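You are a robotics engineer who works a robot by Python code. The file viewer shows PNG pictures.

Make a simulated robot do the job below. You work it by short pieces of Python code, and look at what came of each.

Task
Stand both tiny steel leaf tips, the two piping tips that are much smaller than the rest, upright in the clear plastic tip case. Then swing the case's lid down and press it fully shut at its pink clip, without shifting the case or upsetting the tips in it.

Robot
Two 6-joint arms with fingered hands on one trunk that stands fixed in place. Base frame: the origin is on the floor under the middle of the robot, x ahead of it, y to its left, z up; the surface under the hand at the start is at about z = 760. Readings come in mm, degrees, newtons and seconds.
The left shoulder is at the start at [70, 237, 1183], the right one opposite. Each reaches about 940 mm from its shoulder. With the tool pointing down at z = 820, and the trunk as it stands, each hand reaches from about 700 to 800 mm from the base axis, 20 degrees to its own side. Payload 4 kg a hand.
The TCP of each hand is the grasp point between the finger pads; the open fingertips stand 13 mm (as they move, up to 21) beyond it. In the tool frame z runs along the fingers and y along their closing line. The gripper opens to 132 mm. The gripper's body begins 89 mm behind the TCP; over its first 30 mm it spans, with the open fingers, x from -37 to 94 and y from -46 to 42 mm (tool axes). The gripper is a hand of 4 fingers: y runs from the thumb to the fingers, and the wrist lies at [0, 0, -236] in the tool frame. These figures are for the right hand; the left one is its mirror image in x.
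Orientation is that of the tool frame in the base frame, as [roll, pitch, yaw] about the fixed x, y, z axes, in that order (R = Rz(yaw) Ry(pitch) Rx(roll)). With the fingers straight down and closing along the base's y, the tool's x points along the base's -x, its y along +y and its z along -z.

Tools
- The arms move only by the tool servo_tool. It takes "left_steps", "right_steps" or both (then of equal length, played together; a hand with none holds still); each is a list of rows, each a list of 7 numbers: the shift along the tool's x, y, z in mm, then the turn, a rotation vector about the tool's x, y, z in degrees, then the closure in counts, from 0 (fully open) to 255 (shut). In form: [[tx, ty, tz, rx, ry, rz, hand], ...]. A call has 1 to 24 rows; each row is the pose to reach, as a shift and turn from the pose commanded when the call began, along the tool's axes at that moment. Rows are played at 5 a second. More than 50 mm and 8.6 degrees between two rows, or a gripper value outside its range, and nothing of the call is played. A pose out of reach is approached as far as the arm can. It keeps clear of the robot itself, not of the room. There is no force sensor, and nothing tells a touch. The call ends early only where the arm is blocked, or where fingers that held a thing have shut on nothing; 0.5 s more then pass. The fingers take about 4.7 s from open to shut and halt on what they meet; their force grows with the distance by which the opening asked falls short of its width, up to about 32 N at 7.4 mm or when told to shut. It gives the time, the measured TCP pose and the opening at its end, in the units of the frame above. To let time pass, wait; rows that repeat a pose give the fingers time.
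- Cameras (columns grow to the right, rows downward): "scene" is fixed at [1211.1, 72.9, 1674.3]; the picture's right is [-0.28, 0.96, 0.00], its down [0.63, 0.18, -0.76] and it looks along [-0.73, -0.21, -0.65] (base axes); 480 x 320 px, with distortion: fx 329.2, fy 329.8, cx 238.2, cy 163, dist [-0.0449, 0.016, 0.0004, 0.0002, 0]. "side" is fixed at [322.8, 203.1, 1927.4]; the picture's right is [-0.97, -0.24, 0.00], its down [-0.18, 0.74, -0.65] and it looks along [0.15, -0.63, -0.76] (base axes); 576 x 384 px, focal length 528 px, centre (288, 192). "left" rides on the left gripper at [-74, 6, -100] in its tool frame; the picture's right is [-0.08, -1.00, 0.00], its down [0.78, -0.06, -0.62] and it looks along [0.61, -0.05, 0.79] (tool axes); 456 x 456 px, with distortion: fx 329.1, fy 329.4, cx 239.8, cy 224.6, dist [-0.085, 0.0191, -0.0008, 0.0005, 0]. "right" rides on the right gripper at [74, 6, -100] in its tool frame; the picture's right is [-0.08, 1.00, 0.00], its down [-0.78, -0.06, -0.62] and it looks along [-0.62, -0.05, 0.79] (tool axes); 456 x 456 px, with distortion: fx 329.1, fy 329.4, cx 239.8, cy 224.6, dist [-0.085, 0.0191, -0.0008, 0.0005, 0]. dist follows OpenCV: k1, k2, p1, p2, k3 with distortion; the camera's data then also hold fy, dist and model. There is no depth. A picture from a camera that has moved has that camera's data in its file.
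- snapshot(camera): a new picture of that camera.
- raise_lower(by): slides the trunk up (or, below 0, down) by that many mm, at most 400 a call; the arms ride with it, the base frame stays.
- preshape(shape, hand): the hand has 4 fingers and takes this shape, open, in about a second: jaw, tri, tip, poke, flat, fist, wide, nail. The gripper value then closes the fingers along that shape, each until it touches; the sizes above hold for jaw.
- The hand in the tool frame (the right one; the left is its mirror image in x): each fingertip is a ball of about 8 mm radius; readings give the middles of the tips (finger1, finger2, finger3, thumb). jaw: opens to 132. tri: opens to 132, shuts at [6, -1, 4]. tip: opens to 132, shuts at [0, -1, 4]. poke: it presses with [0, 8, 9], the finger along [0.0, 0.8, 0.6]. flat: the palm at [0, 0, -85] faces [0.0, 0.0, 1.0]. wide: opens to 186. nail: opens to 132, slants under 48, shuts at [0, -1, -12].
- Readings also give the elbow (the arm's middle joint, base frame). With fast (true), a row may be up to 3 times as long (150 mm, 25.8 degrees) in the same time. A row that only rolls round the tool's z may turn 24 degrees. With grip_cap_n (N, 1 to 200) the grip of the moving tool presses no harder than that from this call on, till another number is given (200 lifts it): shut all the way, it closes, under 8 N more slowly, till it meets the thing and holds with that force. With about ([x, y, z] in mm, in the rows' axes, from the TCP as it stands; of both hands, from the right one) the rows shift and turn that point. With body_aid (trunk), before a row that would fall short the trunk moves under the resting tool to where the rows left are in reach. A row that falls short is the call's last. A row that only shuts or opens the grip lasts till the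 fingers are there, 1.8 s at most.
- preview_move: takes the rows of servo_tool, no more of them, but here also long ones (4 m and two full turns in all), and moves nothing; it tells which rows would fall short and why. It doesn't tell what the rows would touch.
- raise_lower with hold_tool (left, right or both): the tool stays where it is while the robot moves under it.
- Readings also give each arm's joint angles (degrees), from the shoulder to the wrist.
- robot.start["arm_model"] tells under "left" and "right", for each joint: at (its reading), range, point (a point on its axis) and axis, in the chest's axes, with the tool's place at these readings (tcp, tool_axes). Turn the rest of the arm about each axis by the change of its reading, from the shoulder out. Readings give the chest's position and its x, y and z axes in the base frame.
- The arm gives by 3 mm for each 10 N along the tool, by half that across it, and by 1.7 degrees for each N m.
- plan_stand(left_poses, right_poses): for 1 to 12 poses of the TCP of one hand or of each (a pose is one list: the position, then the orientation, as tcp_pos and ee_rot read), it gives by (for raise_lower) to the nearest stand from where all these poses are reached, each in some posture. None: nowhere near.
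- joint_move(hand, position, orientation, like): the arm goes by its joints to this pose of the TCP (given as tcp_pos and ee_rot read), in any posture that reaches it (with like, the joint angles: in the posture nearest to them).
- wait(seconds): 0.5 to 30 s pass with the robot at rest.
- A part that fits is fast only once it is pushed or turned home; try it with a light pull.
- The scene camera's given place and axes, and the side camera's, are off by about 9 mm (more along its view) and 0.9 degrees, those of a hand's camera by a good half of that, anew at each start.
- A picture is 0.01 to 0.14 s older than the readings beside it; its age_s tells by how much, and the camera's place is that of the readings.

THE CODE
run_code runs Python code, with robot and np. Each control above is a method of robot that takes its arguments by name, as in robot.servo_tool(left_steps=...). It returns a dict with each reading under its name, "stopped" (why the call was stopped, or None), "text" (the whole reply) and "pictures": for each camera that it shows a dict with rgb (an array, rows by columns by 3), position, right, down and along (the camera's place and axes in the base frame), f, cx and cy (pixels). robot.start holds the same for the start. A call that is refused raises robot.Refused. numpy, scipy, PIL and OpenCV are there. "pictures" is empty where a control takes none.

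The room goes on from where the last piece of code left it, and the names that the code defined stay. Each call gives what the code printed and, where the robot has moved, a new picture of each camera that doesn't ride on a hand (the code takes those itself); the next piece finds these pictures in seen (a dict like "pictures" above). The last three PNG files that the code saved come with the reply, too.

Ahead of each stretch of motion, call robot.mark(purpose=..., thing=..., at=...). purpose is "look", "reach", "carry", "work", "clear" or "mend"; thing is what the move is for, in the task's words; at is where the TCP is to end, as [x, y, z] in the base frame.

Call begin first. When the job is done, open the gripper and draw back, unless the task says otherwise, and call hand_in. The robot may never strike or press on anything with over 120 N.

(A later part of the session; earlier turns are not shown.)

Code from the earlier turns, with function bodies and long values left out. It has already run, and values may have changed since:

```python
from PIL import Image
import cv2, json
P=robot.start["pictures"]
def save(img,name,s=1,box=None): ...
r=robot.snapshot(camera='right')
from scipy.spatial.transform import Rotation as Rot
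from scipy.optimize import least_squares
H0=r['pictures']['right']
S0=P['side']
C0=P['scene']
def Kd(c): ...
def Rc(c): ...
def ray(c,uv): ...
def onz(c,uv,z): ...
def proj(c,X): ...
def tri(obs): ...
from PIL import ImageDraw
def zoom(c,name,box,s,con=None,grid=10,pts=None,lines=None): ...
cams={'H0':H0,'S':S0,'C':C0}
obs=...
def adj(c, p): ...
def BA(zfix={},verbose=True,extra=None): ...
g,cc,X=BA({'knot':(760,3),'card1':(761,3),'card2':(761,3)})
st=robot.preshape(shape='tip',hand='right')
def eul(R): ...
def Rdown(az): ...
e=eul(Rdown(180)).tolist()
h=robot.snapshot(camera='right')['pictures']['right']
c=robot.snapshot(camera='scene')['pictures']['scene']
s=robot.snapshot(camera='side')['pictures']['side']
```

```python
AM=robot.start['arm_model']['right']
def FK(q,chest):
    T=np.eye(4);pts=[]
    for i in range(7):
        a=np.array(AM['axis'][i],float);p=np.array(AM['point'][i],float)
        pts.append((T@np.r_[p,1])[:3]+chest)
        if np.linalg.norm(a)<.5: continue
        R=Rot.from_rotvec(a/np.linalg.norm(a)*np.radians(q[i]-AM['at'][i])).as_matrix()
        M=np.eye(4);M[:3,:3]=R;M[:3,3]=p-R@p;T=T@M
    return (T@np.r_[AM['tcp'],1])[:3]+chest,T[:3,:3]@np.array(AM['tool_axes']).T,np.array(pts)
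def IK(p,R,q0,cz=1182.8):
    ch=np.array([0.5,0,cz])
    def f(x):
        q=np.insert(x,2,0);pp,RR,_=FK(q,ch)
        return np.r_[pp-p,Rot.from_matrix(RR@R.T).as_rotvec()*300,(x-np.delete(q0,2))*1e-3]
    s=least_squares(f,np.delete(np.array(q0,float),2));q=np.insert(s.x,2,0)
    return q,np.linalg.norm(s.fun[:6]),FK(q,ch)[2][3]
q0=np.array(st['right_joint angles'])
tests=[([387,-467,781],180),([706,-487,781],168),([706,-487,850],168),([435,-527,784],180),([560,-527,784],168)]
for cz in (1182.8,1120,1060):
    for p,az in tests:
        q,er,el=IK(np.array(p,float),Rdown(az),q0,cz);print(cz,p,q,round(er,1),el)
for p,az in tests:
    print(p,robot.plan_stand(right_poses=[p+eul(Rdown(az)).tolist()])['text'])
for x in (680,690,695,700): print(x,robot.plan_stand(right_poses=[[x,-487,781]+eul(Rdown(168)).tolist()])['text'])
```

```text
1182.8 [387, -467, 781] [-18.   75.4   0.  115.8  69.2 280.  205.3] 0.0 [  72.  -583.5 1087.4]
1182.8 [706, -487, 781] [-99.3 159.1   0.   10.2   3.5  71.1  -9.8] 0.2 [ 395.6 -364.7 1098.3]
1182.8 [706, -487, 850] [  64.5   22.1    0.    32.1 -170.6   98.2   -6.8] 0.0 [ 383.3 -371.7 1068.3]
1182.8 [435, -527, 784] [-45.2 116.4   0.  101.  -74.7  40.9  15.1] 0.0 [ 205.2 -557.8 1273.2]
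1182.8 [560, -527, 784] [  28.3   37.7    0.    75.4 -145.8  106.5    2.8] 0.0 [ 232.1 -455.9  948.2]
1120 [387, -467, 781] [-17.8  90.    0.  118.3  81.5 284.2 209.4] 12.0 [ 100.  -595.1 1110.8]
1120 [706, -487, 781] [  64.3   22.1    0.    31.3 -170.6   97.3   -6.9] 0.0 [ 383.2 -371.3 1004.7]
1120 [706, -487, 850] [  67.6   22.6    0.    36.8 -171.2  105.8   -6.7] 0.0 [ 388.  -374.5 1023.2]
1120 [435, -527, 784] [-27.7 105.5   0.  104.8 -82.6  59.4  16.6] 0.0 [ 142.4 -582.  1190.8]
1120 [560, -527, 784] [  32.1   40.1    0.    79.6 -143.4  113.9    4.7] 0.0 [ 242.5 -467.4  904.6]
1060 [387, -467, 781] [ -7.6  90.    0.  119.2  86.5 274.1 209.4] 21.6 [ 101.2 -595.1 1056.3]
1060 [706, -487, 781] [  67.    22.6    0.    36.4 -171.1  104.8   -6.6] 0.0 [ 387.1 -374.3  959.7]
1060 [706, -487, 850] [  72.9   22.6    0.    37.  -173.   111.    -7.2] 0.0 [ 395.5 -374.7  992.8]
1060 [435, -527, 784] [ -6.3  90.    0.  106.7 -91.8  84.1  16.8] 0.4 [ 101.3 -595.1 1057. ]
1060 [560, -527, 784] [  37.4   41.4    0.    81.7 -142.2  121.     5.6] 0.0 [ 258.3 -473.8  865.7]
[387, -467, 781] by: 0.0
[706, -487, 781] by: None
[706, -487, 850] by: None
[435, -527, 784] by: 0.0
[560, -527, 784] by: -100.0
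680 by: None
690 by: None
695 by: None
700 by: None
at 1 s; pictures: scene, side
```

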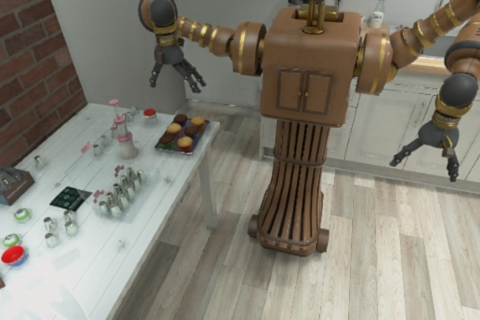

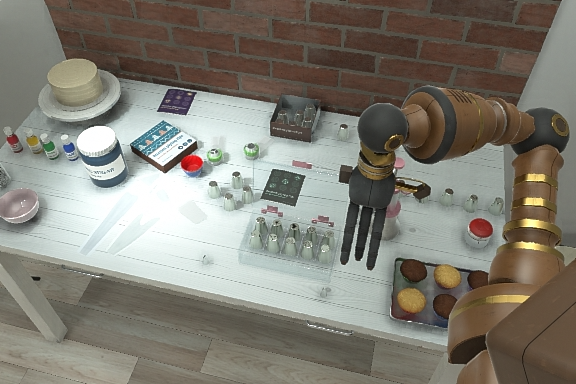

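```python
def Rg(az,lean=0,rock=0):
    # lean: about the tool's y (closing line); rock: about tool x
    return Rdown(az)@Rot.from_euler('y',lean,degrees=True).as_matrix()@Rot.from_euler('x',rock,degrees=True).as_matrix()
qA=np.array([20,40,0,80,-140,105,5.])
for cz in (1150,1182.8,1220,1260,1300):
    print('cz',cz)
    for p,az,ln in [([387,-467,900],180,0),([387,-467,781],180,0),([435,-527,850],180,0),([435,-527,784],180,0),([706,-487,781],180,10),([706,-487,781],180,-10),([706,-487,781],135,10),([706,-487,781],135,-10),([706,-487,781],225,10),([706,-487,781],225,15),([560,-527,784],168,10),([560,-527,850],168,10)]:
        q,er,el=IK(np.array(p,float),Rg(az,ln),qA,cz);print('  ',p,az,ln,q,round(er,1),el,'wrist',np.array(p)-236*Rg(az,ln)[:,2])
```

```text
cz 1150
   [387, -467, 900] 180 0 [ -2.5  90.    0.  119.4 -91.   90.6  29.4] 23.5 [ 101.4 -595.1 1149.1] wrist [ 387. -467. 1136.]
   [387, -467, 781] 180 0 [ -22.7   90.     0.   117.6 -100.9   70.5   29.5] 4.4 [  99.1 -595.1 1138.4] wrist [ 387. -467. 1017.]
   [435, -527, 850] 180 0 [ -3.6  82.    0.  106.2 -98.7  88.7  16. ] 0.0 [  98.2 -591.6 1098.5] wrist [ 435. -527. 1086.]
   [435, -527, 784] 180 0 [  -3.    69.1    0.   103.2 -111.    91.8   12.3] 0.0 [  94.8 -571.5 1021. ] wrist [ 435. -527. 1020.]
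   [706, -487, 781] 180 10 [  58.6   18.8    0.    37.5 -179.9   94.7  -16. ] 0.0 [ 376.2 -352.3 1000.4] wrist [ 706.  -446.  1013.4]
   [706, -487, 781] 180 -10 [  72.4   24.2    0.    10.2 -163.7   87.3  -24.6] 7.6 [ 391.2 -383.8 1081.1] wrist [ 706.  -528.  1013.4]
   [706, -487, 781] 135 10 [  73.1   18.1    0.    10.2 -183.7   87.7   27.6] 8.6 [ 405.2 -348.2 1081.2] wrist [ 735.  -458.  1013.4]
   [706, -487, 781] 135 -10 [  56.7   25.6    0.    38.4 -157.1   93.2   25.9] 0.0 [ 357.5 -391.7  999.1] wrist [ 677.  -516.  1013.4]
   [706, -487, 781] 225 10 [  51.1   21.6    0.    50.4 -171.4   94.6  -59.8] 0.0 [ 349.2 -368.8  965.5] wrist [ 677.  -458.  1013.4]
   [706, -487, 781] 225 15 [  46.7   21.4    0.    57.7 -173.1   93.3  -58.1] 0.0 [ 334.6 -367.6  944.3] wrist [ 662.8 -443.8 1009. ]
   [560, -527, 784] 168 10 [  30.1   34.4    0.    80.9 -158.9  113.3    2.2] 0.0 [ 245.9 -439.   910.2] wrist [ 568.5 -486.9 1016.4]
   [560, -527, 850] 168 10 [  35.2   36.1    0.    84.2 -157.7  121.3    2. ] 0.0 [ 262.8 -448.   931.9] wrist [ 568.5 -486.9 1082.4]
cz 1182.8
   [387, -467, 900] 180 0 [ -8.2  90.    0.  119.2 -93.8  85.3  29.4] 21.3 [ 101.1 -595.1 1178.8] wrist [ 387. -467. 1136.]
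   [387, -467, 781] 180 0 [ -18.    75.4    0.   115.8 -110.8   80.    25.3] 0.0 [  72.1 -583.6 1087.8] wrist [ 387. -467. 1017.]
   [435, -527, 850] 180 0 [  -3.1   75.1    0.   105.  -105.2   90.8   14.5] 0.0 [  96.5 -583.1 1089.5] wrist [ 435. -527. 1086.]
   [435, -527, 784] 180 0 [  -3.    63.6    0.   101.  -116.5   92.     9.8] 0.0 [  93.3 -557.8 1022.5] wrist [ 435. -527. 1020.]
   [706, -487, 781] 180 10 [  58.7   18.3    0.    31.8 -180.2   89.2  -15.6] 0.0 [ 377.3 -349.5 1033.4] wrist [ 706.  -446.  1013.4]
   [706, -487, 781] 180 -10 [  69.5   24.     0.    10.2 -162.6   84.1  -24.9] 13.2 [ 388.  -382.2 1097.9] wrist [ 706.  -528.  1013.4]
   [706, -487, 781] 135 10 [  70.4   18.     0.    10.2 -182.9   84.5   28.1] 14.2 [ 401.9 -347.2 1098. ] wrist [ 735.  -458.  1013.4]
   [706, -487, 781] 135 -10 [  56.8   24.9    0.    32.9 -157.5   88.1   24.3] 0.0 [ 359.2 -387.9 1031.2] wrist [ 677.  -516.  1013.4]
   [706, -487, 781] 225 10 [  50.2   21.1    0.    46.6 -171.6   89.9  -59.8] 0.0 [ 347.2 -365.5  993.1] wrist [ 677.  -458.  1013.4]
   [706, -487, 781] 225 15 [  45.5   20.8    0.    54.4 -173.4   88.8  -57.9] 0.0 [ 331.2 -364.1  970.8] wrist [ 662.8 -443.8 1009. ]
   [560, -527, 784] 168 10 [  28.3   33.2    0.    78.5 -160.   109.2    2. ] 0.0 [ 240.  -432.8  933.8] wrist [ 568.5 -486.9 1016.4]
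   [560, -527, 850] 168 10 [  32.5   35.4    0.    82.8 -158.1  117.4    2.3] 0.0 [ 253.6 -444.2  953.4] wrist [ 568.5 -486.9 1082.4]
cz 1220
   [387, -467, 900] 180 0 [-14.6  90.    0.  118.6 -96.9  79.1  29.4] 16.0 [ 100.5 -595.1 1212.6] wrist [ 387. -467. 1136.]
   [387, -467, 781] 180 0 [ -15.2   63.9    0.   112.5 -119.6   85.5   20.2] 0.0 [  59.  -558.5 1059.8] wrist [ 387. -467. 1017.]
   [435, -527, 850] 180 0 [  -3.    68.4    0.   103.  -111.7   91.8   12.1] 0.0 [  94.6 -570.  1087. ] wrist [ 435. -527. 1086.]
   [435, -527, 784] 180 0 [  -2.8   57.9    0.    97.9 -122.2   91.4    6.7] 0.0 [  92.2 -540.3 1028.5] wrist [ 435. -527. 1020.]
   [706, -487, 781] 180 10 [  61.9   17.6    0.    19.7 -181.5   80.1  -15.3] 0.0 [ 386.3 -345.3 1087.1] wrist [ 706.  -446.  1013.4]
   [706, -487, 781] 180 -10 [  66.4   23.6    0.    10.2 -161.4   80.2  -25.2] 20.9 [ 383.7 -380.1 1117.3] wrist [ 706.  -528.  1013.4]
   [706, -487, 781] 135 10 [  67.3   17.7    0.    10.2 -182.1   80.7   28.6] 21.9 [ 397.3 -345.8 1117.4] wrist [ 735.  -458.  1013.4]
   [706, -487, 781] 135 -10 [  59.5   24.     0.    22.  -158.7   80.1   21.4] 0.0 [ 368.2 -382.4 1080.9] wrist [ 677.  -516.  1013.4]
   [706, -487, 781] 225 10 [  50.1   20.3    0.    40.7 -172.1   83.9  -60.1] 0.0 [ 348.2 -361.1 1028.7] wrist [ 677.  -458.  1013.4]
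   [706, -487, 781] 225 15 [  44.9   20.     0.    49.4 -173.8   83.2  -57.9] 0.0 [ 330.2 -359.5 1004. ] wrist [ 662.8 -443.8 1009. ]
   [560, -527, 784] 168 10 [  26.8   31.6    0.    75.  -161.5  104.3    1.5] 0.0 [ 235.6 -424.7  961.9] wrist [ 568.5 -486.9 1016.4]
   [560, -527, 850] 168 10 [  29.9   34.2    0.    80.7 -159.1  112.8    2.2] 0.0 [ 245.1 -438.3  979. ] wrist [ 568.5 -486.9 1082.4]
cz 1260
   [387, -467, 900] 180 0 [ -21.2   90.     0.   117.8 -100.2   72.1   29.5] 6.9 [  99.4 -595.1 1249.1] wrist [ 387. -467. 1136.]
   [387, -467, 781] 180 0 [ -13.8   55.1    0.   108.3 -127.1   87.1   14.9] 0.0 [  51.8 -530.7 1053.7] wrist [ 387. -467. 1017.]
   [435, -527, 850] 180 0 [  -2.9   61.9    0.   100.1 -118.2   91.9    8.9] 0.0 [  92.9 -552.8 1089.9] wrist [ 435. -527. 1086.]
   [435, -527, 784] 180 0 [  -2.4   52.2    0.    93.8 -127.8   90.     3. ] 0.0 [  92.5 -520.  1039.7] wrist [ 435. -527. 1020.]
   [706, -487, 781] 180 10 [  63.4   17.1    0.    10.2 -182.2   71.1  -14.6] 8.4 [ 390.6 -342.3 1135.2] wrist [ 706.  -446.  1013.4]
   [706, -487, 781] 180 -10 [  63.    23.1    0.    10.2 -160.2   76.   -25.5] 30.9 [ 378.2 -377.5 1138.7] wrist [ 706.  -528.  1013.4]
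   [706, -487, 781] 135 10 [  64.1   17.4    0.    10.2 -181.2   76.6   29.2] 31.9 [ 391.4 -344.  1138.9] wrist [ 735.  -458.  1013.4]
   [706, -487, 781] 135 -10 [  62.3   23.2    0.    10.2 -159.3   70.5   18.5] 7.4 [ 376.6 -377.6 1135. ] wrist [ 677.  -516.  1013.4]
   [706, -487, 781] 225 10 [  51.9   19.4    0.    31.  -173.    75.9  -60.8] 0.0 [ 355.5 -355.6 1076.2] wrist [ 677.  -458.  1013.4]
   [706, -487, 781] 225 15 [  45.4   19.1    0.    42.  -174.6   76.3  -58.1] 0.0 [ 333.5 -353.9 1045. ] wrist [ 662.8 -443.8 1009. ]
   [560, -527, 784] 168 10 [  25.8   29.8    0.    70.3 -163.2   98.7    0.7] 0.0 [ 233.8 -415.   994. ] wrist [ 568.5 -486.9 1016.4]
   [560, -527, 850] 168 10 [  27.8   32.7    0.    77.5 -160.4  107.7    1.8] 0.0 [ 238.4 -430.4 1008.1] wrist [ 568.5 -486.9 1082.4]
cz 1300
   [387, -467, 900] 180 0 [ -18.3   76.2    0.   115.9 -110.3   79.5   25.6] 0.0 [  73.1 -584.8 1209.4] wrist [ 387. -467. 1136.]
   [387, -467, 781] 180 0 [ -12.6   48.     0.   103.4 -133.4   86.5    9.9] 0.0 [  48.4 -503.2 1059.6] wrist [ 387. -467. 1017.]
   [435, -527, 850] 180 0 [  -2.7   55.9    0.    96.5 -124.2   91.     5.4] 0.0 [  92.1 -533.3 1097.9] wrist [ 435. -527. 1086.]
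   [435, -527, 784] 180 0 [  -1.6   47.1    0.    88.9 -132.9   87.7   -0.8] 0.0 [  94.8 -499.2 1055.5] wrist [ 435. -527. 1020.]
   [706, -487, 781] 180 10 [  60.2   16.8    0.    10.2 -181.5   66.7  -14. ] 20.7 [ 383.4 -340.2 1156.8] wrist [ 706.  -446.  1013.4]
   [706, -487, 781] 180 -10 [  59.8   22.6    0.    10.2 -159.    71.7  -25.9] 42.6 [ 371.9 -374.4 1160.8] wrist [ 706.  -528.  1013.4]
   [706, -487, 781] 135 10 [  60.9   17.1    0.    10.2 -180.5   72.3   29.7] 43.5 [ 384.8 -342.  1161. ] wrist [ 735.  -458.  1013.4]
   [706, -487, 781] 135 -10 [  59.    22.6    0.    10.2 -158.    66.    18.1] 19.7 [ 370.  -374.3 1156.6] wrist [ 677.  -516.  1013.4]
   [706, -487, 781] 225 10 [  59.4   18.3    0.    10.2 -175.2   61.9  -62.1] 3.1 [ 379.  -349.4 1154. ] wrist [ 677.  -458.  1013.4]
   [706, -487, 781] 225 15 [  48.2   18.     0.    30.5 -175.8   67.4  -58.5] 0.0 [ 345.1 -347.7 1096.5] wrist [ 662.8 -443.8 1009. ]
   [560, -527, 784] 168 10 [  25.7   27.9    0.    64.5 -165.    92.8   -0.1] 0.0 [ 235.6 -404.7 1028.5] wrist [ 568.5 -486.9 1016.4]
   [560, -527, 850] 168 10 [  26.3   31.     0.    73.5 -162.1  102.4    1.2] 0.0 [ 234.6 -421.4 1038.9] wrist [ 568.5 -486.9 1082.4]
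at 1 s; pictures: none, as the robot has not moved
```

```python
qB=np.array([50,28,0,55,15,-100,-3.])
print(Rg(0,0,6)[:,2],Rg(0,0,-6)[:,2])
RK=-6 if Rg(0,0,-6)[0,2]>0 else 6
for cz,L in ((1182.8,[([700,-482,890],0),([706,-487,781],0),([706,-487,850],0),([630,-510,850],0),([567,-527,850],0),([567,-527,784],0)]),
   (1300,[([567,-527,900],0),([387,-467,860],12),([387,-467,781],12),([435,-527,850],12),([435,-527,784],12)]),
   (1330,[([567,-527,900],0),([387,-467,860],12),([387,-467,781],12),([435,-527,850],12),([435,-527,784],12)])):
    for p,az in L:
        q,er,el=IK(np.array(p,float),Rg(az,0,RK),qB,cz);print(cz,p,az,q,round(er,1),el)
    print(robot.plan_stand(right_poses=[p+eul(Rg(az,0,RK)).tolist() for p,az in L])['text'])
q1=IK(np.array([700,-482,890.]),Rg(0,0,RK),qB)[0]
for t in np.linspace(0,1,11):
    p,R,pts=FK(q0+(q1-q0)*t,np.array([.5,0,1182.8]));print(round(t,1),p,'wrist',pts[5],'elbow',pts[3])
# finger profile
def pose(s): return np.array(s['right_tcp_pos']),Rot.from_euler('xyz',s['right_ee_rot'],degrees=True).as_matrix()
p,R=pose(st)
def ontool(c,uv,xt,p,R):
    o,v=ray(c,uv);o=R.T@(o-p);v=R.T@v;return o+v*(xt-o[0])/v[0]
for uv,xt in [((185.7,77),-32),((192.5,86),-32),((153.7,72.5),-10),((151.5,80.5),-10),((198.3,79.3),14),((203,83.5),23)]:
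    print(uv,ontool(cc['C'],uv,xt,p,R))
```

```text
[-0.1  0.  -1. ] [ 0.1  0.  -1. ]
1182.8 [700, -482, 890] 0 [  56.7   24.5    0.    52.5   15.8 -105.3  -15.2] 0.0 [ 360.1 -385.4 1030.5]
1182.8 [706, -487, 781] 0 [ 54.3  22.9   0.   38.7  15.  -89.4 -17.7] 0.0 [ 356.8 -375.9 1016. ]
1182.8 [706, -487, 850] 0 [ 56.2  24.    0.   46.6  15.3 -99.  -16.4] 0.0 [ 359.8 -382.4 1027.2]
1182.8 [630, -510, 850] 0 [  40.7   32.9    0.    70.1   27.9 -107.5  -11.1] 0.0 [ 290.1 -431.2  975.1]
1182.8 [567, -527, 850] 0 [  28.6   42.9    0.    83.8   41.4 -108.    -4.4] 0.0 [ 223.4 -480.8  967.7]
1182.8 [567, -527, 784] 0 [  24.5   40.1    0.    79.6   38.4 -100.4   -6.8] 0.0 [ 212.4 -467.4  946.5]
by: -100.0
1300 [567, -527, 900] 0 [  24.4   40.     0.    79.5   38.3 -100.3   -6.9] 0.0 [ 212.3 -467.1 1063.3]
1300 [387, -467, 860] 12 [-26.6  77.4   0.  115.2  65.6 -65.4  14.6] 0.0 [  63.2 -586.5 1216.6]
1300 [387, -467, 781] 12 [-18.6  53.2   0.  106.1  50.1 -75.4   1. ] 0.0 [  31.3 -523.8 1087. ]
1300 [435, -527, 850] 12 [-10.2  62.8   0.   99.6  62.  -78.4  -3.5] 0.0 [  72.1 -555.5 1133.5]
1300 [435, -527, 784] 12 [ -7.3  51.4   0.   92.   52.4 -78.  -10.6] 0.0 [  72.8 -516.9 1074.7]
by: 200.0
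1330 [567, -527, 900] 0 [ 23.3  38.4   0.   76.7  36.7 -96.7  -8.3] 0.0 [ 209.8 -459.5 1084.7]
1330 [387, -467, 860] 12 [-22.1  65.3   0.  112.   58.4 -72.4   8.6] 0.0 [  43.  -562.4 1179.8]
1330 [387, -467, 781] 12 [-17.1  47.6   0.  101.9  46.  -75.1  -3.2] 0.0 [  29.3 -501.6 1090.3]
1330 [435, -527, 850] 12 [ -8.8  57.2   0.   96.4  57.3 -78.7  -6.7] 0.0 [  71.4 -538.  1133.8]
1330 [435, -527, 784] 12 [ -6.   47.2   0.   87.8  48.8 -76.7 -13.9] 0.0 [  75.8 -499.5 1084.7]
by: 200.0
0.0 [ 328.6 -411.4 1148.1] wrist [ 328.5 -411.5 1384.4] elbow [  52.8 -584.  1275.4]
0.1 [ 414.  -342.6 1193.3] wrist [ 347.1 -455.  1390.1] elbow [  75.1 -592.9 1233.2]
0.2 [ 486.9 -316.6 1291.5] wrist [ 368.1 -497.8 1385.8] elbow [ 101.7 -595.  1192.8]
0.3 [ 543.4 -357.2 1401.9] wrist [ 392.8 -536.8 1371.3] elbow [ 131.8 -590.1 1155.2]
0.4 [ 588.1 -459.7 1476. ] wrist [ 422.4 -568.8 1347.6] elbow [ 164.7 -578.3 1121.4]
0.5 [ 629.6 -591.3 1477.9] wrist [ 457.4 -590.9 1316.1] elbow [ 199.3 -560.  1092.2]
0.6 [ 672.7 -704.4 1398.5] wrist [ 497.4 -600.3 1279. ] elbow [ 234.7 -535.3 1068.2]
0.7 [ 713.4 -755.9 1258.6] wrist [ 541.4 -595.  1238.8] elbow [ 269.6 -504.9 1049.9]
0.8 [ 739.4 -725.2 1099.4] wrist [ 587.4 -573.7 1198.2] elbow [ 302.9 -469.4 1037.6]
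0.9 [ 737.  -622.3  965.8] wrist [ 633.1 -535.9 1159.6] elbow [ 333.4 -429.3 1031.1]
1.0 [ 700. -482.  890.] wrist [ 675.4 -482.  1125. ] elbow [ 360.1 -385.4 1030.5]
(185.7, 77) [-32.   64.4 -66.5]
(192.5, 86) [-32.   83.9 -38.5]
(153.7, 72.5) [-10.  -58.4 -56.8]
(151.5, 80.5) [-10.  -72.2 -26.9]
(198.3, 79.3) [ 14.   85.2 -39.2]
(203, 83.5) [ 23.   96.4 -21.4]
at 1 s; pictures: scene, side
```

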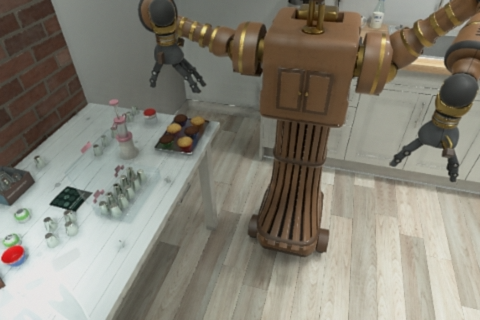

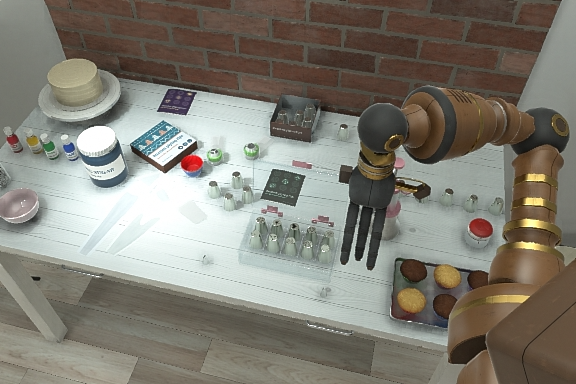

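```python
qC=np.array([50,28,0,55,-158,100,150.])
for ln in (4,6):
  print('lean',ln)
  for cz,L in ((1182.8,[([695,-485,895],10),([706,-487,781],10),([706,-487,850],10),([630,-510,850],10),([567,-527,850],10),([567,-527,784],10)]),
   (1350,[([567,-527,900],10),([387,-467,860],30),([387,-467,781],30),([435,-527,850],12),([435,-527,784],12),([460,-527,850],12)])):
    for p,az in L:
        q,er,el=IK(np.array(p,float),Rg(az,ln,RK),qC,cz);print(cz,p,az,q,round(er,1),el)
    print(robot.plan_stand(right_poses=[p+eul(Rg(az,ln,RK)).tolist() for p,az in L])['text'])
q1=IK(np.array([695,-485,895.]),Rg(10,5,RK),qC)[0]
for t in np.linspace(0,1,11):
    p,R,pts=FK(q0+(q1-q0)*t,np.array([.5,0,1182.8]));print(round(t,1),p,'wrist',pts[5],'elbow',pts[3])
p,R=pose(st)
def row(p0,R0,p,R,g): return list(R0.T@(np.array(p)-p0))+list(Rot.from_matrix(R0.T@R).as_rotvec(degrees=True))+[g]
print(robot.preview_move(right_steps=[row(p,R,[695,-485,895],Rg(10,5,RK),0),row(p,R,[706,-487,781],Rg(10,5,RK),0)])['text'])
```

```text
lean 4
1182.8 [695, -485, 895] 10 [  58.5   26.4    0.    49.2 -159.1  106.3  154.3] 0.0 [ 360.4 -395.8 1042.1]
1182.8 [706, -487, 781] 10 [  58.6   23.9    0.    30.4 -161.3   88.   149.7] 0.0 [ 366.2 -381.8 1038.9]
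1182.8 [706, -487, 850] 10 [  59.3   25.1    0.    40.4 -160.7   98.5  152.1] 0.0 [ 365.2 -388.6 1044.1]
1182.8 [630, -510, 850] 10 [  42.4   34.     0.    66.  -147.3  107.6  158.2] 0.0 [ 293.9 -437.   984.8]
1182.8 [567, -527, 850] 10 [  30.    43.9    0.    80.  -133.5  108.   164.8] 0.0 [ 226.4 -485.2  975. ]
1182.8 [567, -527, 784] 10 [  26.1   41.1    0.    75.7 -136.5  100.6  161.8] 0.0 [ 217.1 -472.1  954.1]
by: None
1350 [567, -527, 900] 10 [  24.5   38.3    0.    70.6 -139.2   94.7  158.9] 0.0 [ 215.2 -458.9 1107.3]
1350 [387, -467, 860] 30 [ -18.3   60.1    0.   105.7 -117.6   75.3  162.8] 0.0 [  43.8 -547.5 1171. ]
1350 [387, -467, 781] 30 [ -13.7   45.4    0.    94.8 -128.9   76.2  152.4] 0.0 [  40.9 -491.9 1098.4]
1350 [435, -527, 850] 12 [  -6.9   54.4    0.    91.1 -120.5   78.7  168.4] 0.0 [  76.3 -528.3 1139.6]
1350 [435, -527, 784] 12 [  -3.7   45.2    0.    81.7 -128.3   76.   161.1] 0.0 [  85.1 -491.2 1096.4]
1350 [460, -527, 850] 12 [  -0.4   49.8    0.    86.9 -124.8   82.8  165.4] 0.0 [ 100.  -510.3 1118.6]
by: 100.0
lean 6
1182.8 [695, -485, 895] 10 [  59.6   26.7    0.    46.8 -157.6  106.1  153.9] 0.0 [ 362.1 -398.  1048.2]
1182.8 [706, -487, 781] 10 [  61.1   24.2    0.    25.5 -160.3   86.9  148.3] 0.0 [ 371.5 -383.6 1052.4]
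1182.8 [706, -487, 850] 10 [  60.8   25.4    0.    37.4 -159.4   98.1  151.3] 0.0 [ 367.9 -390.7 1052.4]
1182.8 [630, -510, 850] 10 [  43.2   34.3    0.    64.2 -145.6  107.7  157.9] 0.0 [ 295.7 -438.8  988.8]
1182.8 [567, -527, 850] 10 [  30.6   44.2    0.    78.4 -131.7  108.1  164.4] 0.0 [ 228.1 -486.4  977.7]
1182.8 [567, -527, 784] 10 [  26.8   41.3    0.    74.  -134.7  100.8  161.2] 0.0 [ 219.5 -473.4  956.9]
by: None
1350 [567, -527, 900] 10 [  25.3   38.6    0.    68.8 -137.4   95.   158. ] 0.0 [ 218.2 -460.2 1110.4]
1350 [387, -467, 860] 30 [ -17.3   59.9    0.   104.1 -115.3   76.3  161.1] 0.0 [  46.4 -546.7 1169.2]
1350 [387, -467, 781] 30 [ -12.8   45.5    0.    93.3 -126.7   77.1  151. ] 0.0 [  45.3 -492.3 1098.3]
1350 [435, -527, 850] 12 [  -6.2   54.6    0.    89.6 -118.2   79.   166.9] 0.0 [  78.7 -528.7 1140.3]
1350 [435, -527, 784] 12 [  -3.    45.5    0.    80.  -125.9   76.5  159.5] 0.0 [  88.5 -492.2 1097.6]
1350 [460, -527, 850] 12 [   0.3   49.9    0.    85.3 -122.6   83.2  164.1] 0.0 [ 102.8 -511.  1119.8]
by: 100.0
0.0 [ 328.6 -411.4 1148.1] wrist [ 328.5 -411.5 1384.4] elbow [  52.8 -584.  1275.4]
0.1 [ 386.2 -446.5 1160. ] wrist [ 346.6 -457.3 1392.7] elbow [  74.2 -592.8 1234.3]
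0.2 [ 437.1 -485.3 1165.6] wrist [ 366.6 -502.9 1390.5] elbow [ 100.1 -595.  1195.1]
0.3 [ 482.5 -524.  1161. ] wrist [ 390.2 -545.1 1377.5] elbow [ 129.8 -590.7 1158.9]
0.4 [ 523.6 -558.2 1143.9] wrist [ 418.8 -580.5 1354.5] elbow [ 162.4 -579.8 1126.5]
0.5 [ 561.6 -583.1 1114.6] wrist [ 453.  -605.9 1323.3] elbow [ 197.1 -562.7 1098.9]
0.6 [ 596.8 -594.6 1075.2] wrist [ 492.6 -618.5 1286. ] elbow [ 232.7 -539.5 1076.5]
0.7 [ 629.  -590.4 1029.2] wrist [ 536.8 -616.1 1245.3] elbow [ 268.  -510.8 1059.9]
0.8 [ 657.1 -569.6  981. ] wrist [ 583.6 -597.2 1203.9] elbow [ 302.  -477.  1049.1]
0.9 [ 679.5 -533.4  935.1] wrist [ 630.4 -561.5 1164.5] elbow [ 333.5 -438.8 1044.3]
1.0 [ 695. -485.  895.] wrist [ 674.2 -509.5 1129.1] elbow [ 361.3 -396.9 1045.1]
right hand would fall short: row 1, 2 (row 1: joint 2 at its end (1 is at the shoulder); short by 102.0 mm and 18.0 degrees; another posture of the arm reaches the last pose; with body_aid the robot looks for a place from which the rows are in reach)
right fingertips at the last pose, as now bent (base frame): [[798.0, -450.0, 803.0], [778.0, -475.0, 783.0], [806.0, -495.0, 799.0], [631.0, -500.0, 769.0]]
at 1 s; pictures: scene, side
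```

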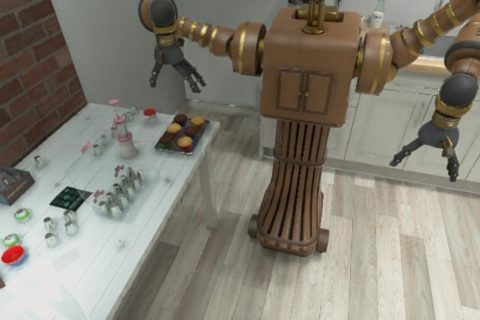

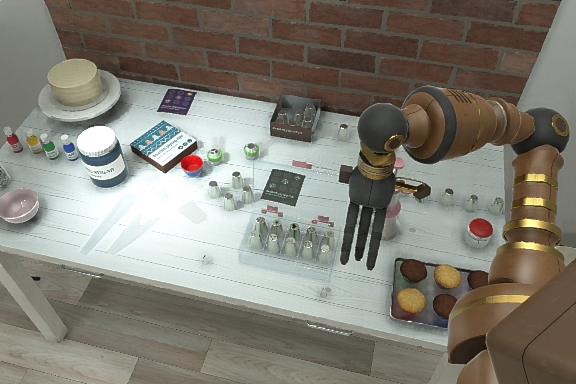

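```python
RG2=Rg(10,5,RK)
pre=np.array([688,-484,890.])
q1=IK(pre,RG2,qC)[0];print(q1)
robot.mark(purpose='reach',thing='far tiny steel leaf tip',at=[706,-487,781])
st=robot.joint_move(hand='right',position=pre.tolist(),orientation=eul(RG2).tolist(),like=q1.tolist())
def show(s): print('\n'.join(l for l in s['text'].split('\n') if not l.startswith('left')),'| stopped:',s['stopped'])
show(st)
ST={}
def hand(name):
    h=robot.snapshot(camera='right')['pictures']['right'];cams[name]=h;ST[name]=st;return h
H1=hand('H1');zoom(H1,'a.png',(0,0,456,456),2.3,grid=20)
```

```text
[  56.8   27.1    0.    51.1 -157.1  107.   154.9]
clock: 5.2
right_tcp_pos: [687.2, -484.8, 889.6]
right_ee_rot: [173.7, -5.0, 100.0]
right_grip_width: 132.0
right_shape: tip
right_fingertips: [[23.2, 102.6, -12.1], [0.4, 73.9, 5.1], [-22.8, 103.3, -12.2], [-0.1, -76.4, 5.1]]
right_joint angles: [56.6, 27.2, 0.0, 51.5, -156.8, 107.0, 155.1]
right_elbow: [352.5, -399.7, 1035.3]
trunk travel left (down, up): [-665.0, 275.0]
chest position: [0.4, -1.6, 1182.6]
chest axes: [[1.0, -0.0001, -0.0003], [0.0001, 1.0, 0.0001], [0.0003, -0.0001, 1.0]] | stopped: None
at 5 s; pictures: scene, side, a.png
```

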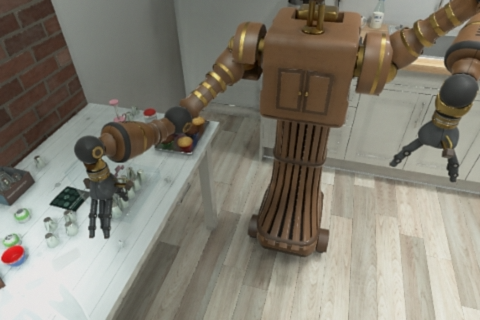

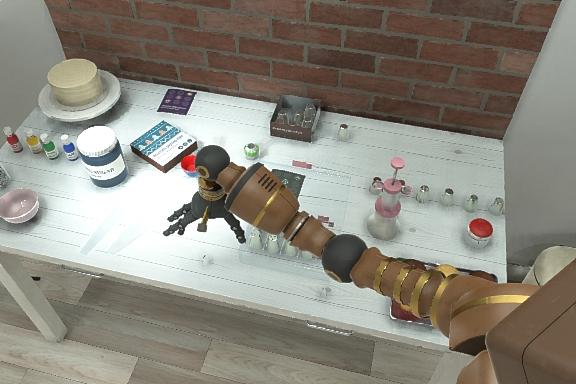

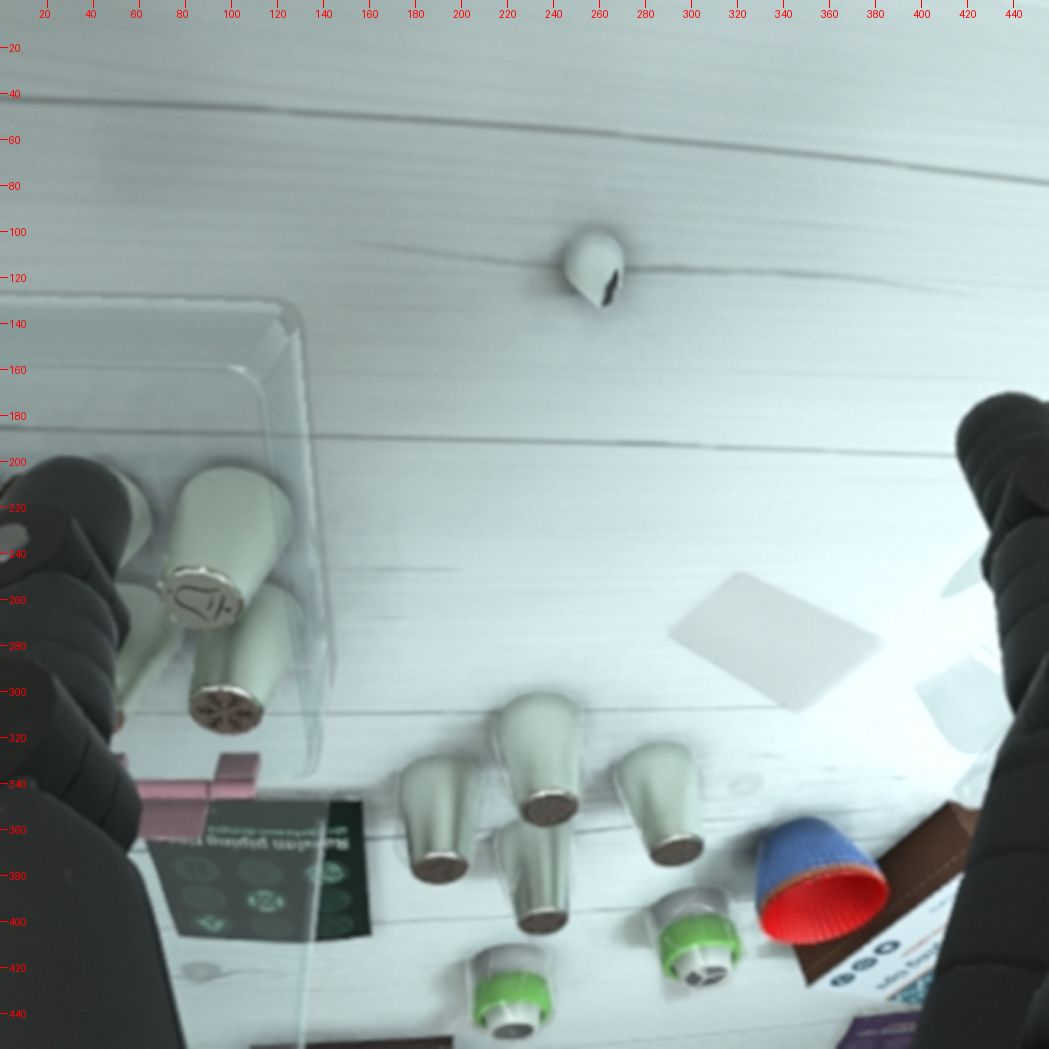

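```python
S1=seen['side']
obs['F5']['H1']=(87,259);obs['B5']['H1']=(97.5,307.5);obs['card2']['H1']=(156.5,347.3);obs['T2top']['H1']=(264.7,124.5)
obs['L1']['H1']=(190,376.5);obs['L2']['H1']=(238.3,350.5);obs['K4']['H1']=(102.5,336)
obs['L3']={'H1':(293.3,368.7),'S':(212.5,183),'H0':(111,294.5)}
obs['L4']={'H1':(235,399.5),'S':(235.7,173.5),'H0':(77.5,278.5)}
obs['card4']={'H1':(160.7,406),'S':(271.7,168.3)}
ZF={'knot':(760,3),'card1':(761,3),'card2':(761,3)}
g,cc,X=BA(ZF)
zoom(H1,'a.png',(225,80,295,150),13,con=(60,230))
def rect(x0,x1,y0,y1,z,n=12):
    c=np.array([[x0,y0,z],[x1,y0,z],[x1,y1,z],[x0,y1,z],[x0,y0,z]],float)
    return np.concatenate([np.linspace(c[i],c[i+1],n) for i in range(4)])
zoom(H1,'b.png',(0,110,180,360),4.5,con=(110,235))
zoom(S1,'c.png',(150,140,370,290),5)
```

```text
{'H': [-0.15, 0.48, 9.97, 0.4, -0.35, -0.16], 'S': [-1.1, -5.61, -5.23, 0.04, 0.03, 0.59], 'C': [0.16, 3.17, -2.4, 0.24, 0.58, -0.08]}
B1 [ 415.2 -618.1  809.8] {'H0': [-0.1, -0.1], 'S': [-0.2, 0.1], 'C': [0.0, -0.1]}
B2 [ 461.9 -618.6  810.2] {'H0': [0.1, 0.1], 'S': [0.1, 0.2], 'C': [-0.4, -0.2]}
B3 [ 509.2 -618.9  809.4] {'H0': [-0.1, 0.0], 'S': [0.0, -0.1], 'C': [0.2, 0.1]}
B4 [ 556.4 -618.3  810. ] {'H0': [0.2, -0.1], 'S': [0.0, -0.1], 'C': [-0.0, -0.0]}
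B5 [ 602.1 -617.7  808.3] {'H0': [-0.4, 0.4], 'S': [0.0, -0.1], 'C': [0.1, -0.2], 'H1': [0.0, -0.3]}
F1 [ 415.8 -571.   809.4] {'H0': [0.0, -0.0], 'S': [-0.0, -0.0], 'C': [0.0, 0.0]}
F2 [ 461.6 -571.9  809.4] {'H0': [0.2, -0.3], 'S': [-0.1, -0.2]}
F3 [ 507.8 -572.1  809.2] {'H0': [0.2, -0.2], 'S': [-0.0, -0.1]}
F4 [ 554.4 -570.5  809.7] {'H0': [-0.1, 0.1], 'S': [0.0, 0.1]}
F5 [ 602.1 -571.7  808.4] {'H0': [-0.3, -0.3], 'S': [-0.3, -0.2], 'H1': [-0.2, -0.1]}
K1 [ 415.2 -649.8  810. ] {'H0': [0.1, 0.2], 'S': [0.2, -0.0], 'C': [-0.0, 0.1]}
K2 [ 461.5 -648.9  811.3] {'H0': [0.1, -0.1], 'S': [0.0, -0.1], 'C': [0.1, 0.1]}
K3 [ 555.2 -649.6  808.9] {'H0': [0.1, 0.3], 'S': [0.2, -0.2], 'C': [0.2, 0.3]}
K4 [ 601.6 -648.6  810.1] {'H0': [0.3, -0.1], 'S': [0.1, -0.0], 'C': [-0.1, -0.1], 'H1': [0.1, -0.0]}
card1 [ 531.3 -722.4  761.7] {'H0': [-0.0, -0.7], 'S': [-0.4, -0.1], 'C': [0.0, -0.1]}
card2 [ 635.4 -724.8  764.2] {'H0': [-0.0, -0.1], 'S': [0.1, -0.1], 'H1': [0.1, -0.2]}
card3 [ 528.2 -844.3  762.9] {'S': [-0.0, 0.2], 'C': [-0.2, -0.2]}
T1top [ 396.4 -465.3  791.4] {'H0': [-0.1, 0.3], 'S': [0.1, 0.1]}
T2top [ 715.  -482.8  788.2] {'H0': [0.6, 0.0], 'S': [-0.2, 0.1], 'C': [0.0, 0.1], 'H1': [-0.2, 0.3]}
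knot [ 386.2 -482.6  759.9] {'H0': [-0.0, 0.1], 'S': [0.1, 0.0]}
clip [ 509.7 -692.7  973.7] {'S': [0.0, -0.1], 'C': [0.1, 0.1]}
L1 [ 671.  -717.6  804.2] {'H0': [0.1, -0.2], 'S': [0.2, -0.0], 'C': [0.1, -0.2], 'H1': [0.5, 0.0]}
L2 [ 713.2 -679.2  804.8] {'H0': [-0.2, 0.3], 'S': [-0.2, 0.3], 'C': [-0.1, 0.3], 'H1': [-0.5, 0.3]}
L3 [ 770.6 -711.4  804.8] {'H1': [-0.1, -0.1], 'S': [-0.0, 0.1], 'H0': [-0.3, 0.5]}
L4 [ 717.4 -763.1  804.4] {'H1': [0.2, 0.1], 'S': [0.1, 0.2], 'H0': [-0.2, 0.1]}
card4 [ 633.  -846.5  763.1] {'H1': [0.2, 0.1], 'S': [0.1, 0.1]}
at 5 s; pictures: a.png, b.png, c.png
```

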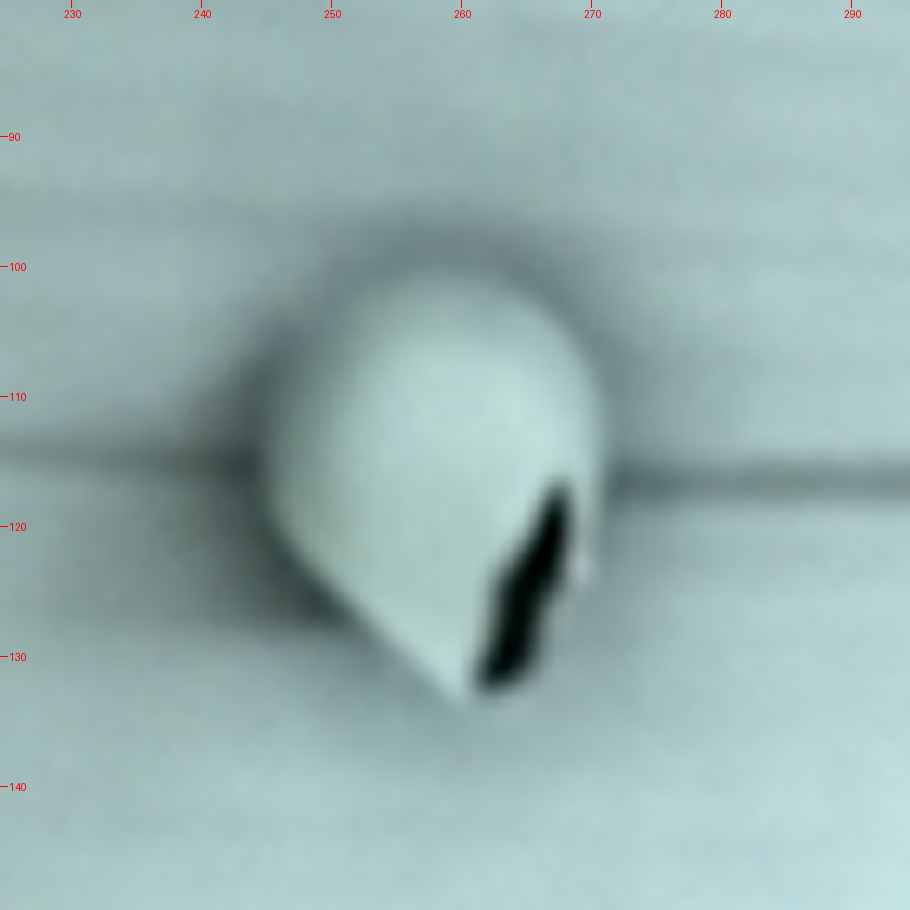

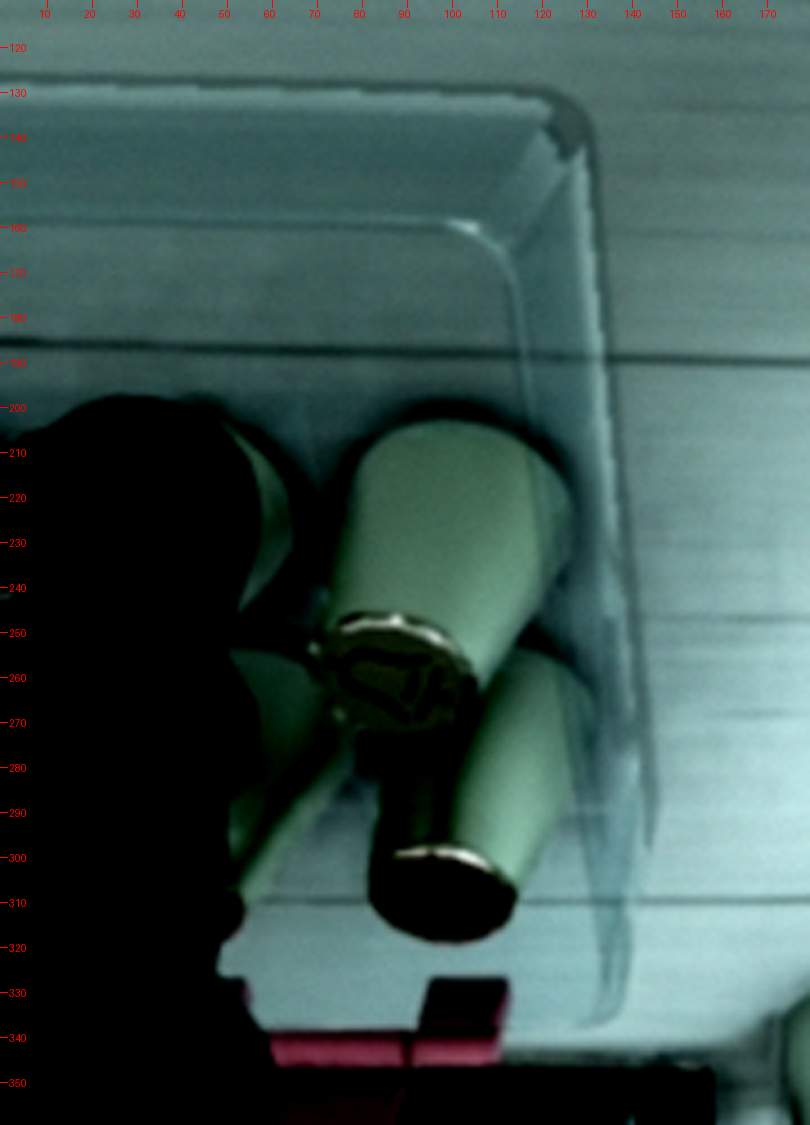

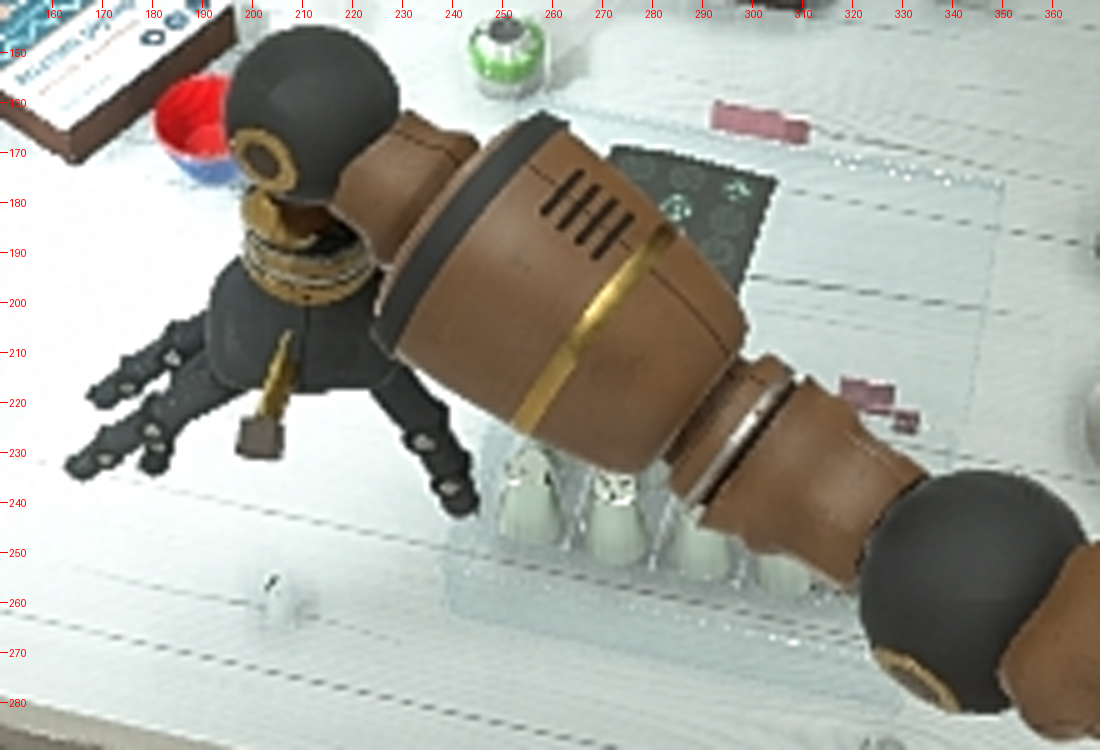

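```python
from scipy.ndimage import map_coordinates, gaussian_filter
C1=seen['scene']
def tips_world(s):
    p,R=pose(s);return p+np.array(s['right_fingertips'])@R.T
def fitball(c,uv0,r0,a0,a1):
    G=gaussian_filter(c['rgb'].astype(float).mean(2),.5);E=[]
    for a in np.radians(np.linspace(a0,a1,25)):
        rr=np.arange(r0-9,r0+9,.1);u=uv0[0]+rr*np.cos(a);v=uv0[1]-rr*np.sin(a)
        val=map_coordinates(G,[v,u],order=1);th=(val[:15].mean()+val[-15:].mean())/2
        i=np.argmax(val>th);E.append((u[i],v[i]))
    V=np.array([ray(c,e)[1] for e in E])
    n=np.linalg.lstsq(V,np.ones(len(V)),rcond=None)[0];ang=np.arccos(1/np.linalg.norm(n));n/=np.linalg.norm(n)
    res=(np.arccos(V@n)-ang)*c['f']
    return proj(c,c['position']+100*n)[0],ang,res.std(),E
W=tips_world(st)
EE=[]
for i,uv0,r0,a0,a1 in [(1,(439,193),23,60,195),(3,(29,225),27,60,125)]:
    uv,ang,sd,E=fitball(H1,uv0,r0,a0,a1);EE+=E
    print(i,uv,round(sd,2),'nominal',proj(H1,W[i]),'r',np.linalg.norm(W[i]-H1['position'])*np.sin(ang),'adj',proj(cc['H1'],W[i]),'r',np.linalg.norm(W[i]-cc['H1']['position'])*np.sin(ang))
zoom(H1,'a.png',(0,140,456,300),2.5,grid=20,pts=EE+list(proj(cc['H1'],W[[1,3]])))
zoom(S1,'b.png',(155,190,255,250),10,pts=proj(cc['S'],W))
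zoom(C1,'c.png',(70,180,135,255),12,pts=proj(cc['C'],W))
```

```text
1 [438.3 191.9] 0.1 nominal [[428.1 193.8]] r 8.102789212464458 adj [[441.9 187.2]] r 7.6266461492156585
3 [ 30.6 221.6] 0.18 nominal [[ 51.2 219.2]] r 9.4748143002899 adj [[ 34.2 215.9]] r 8.930417124466432
at 5 s; pictures: a.png, b.png, c.png
```

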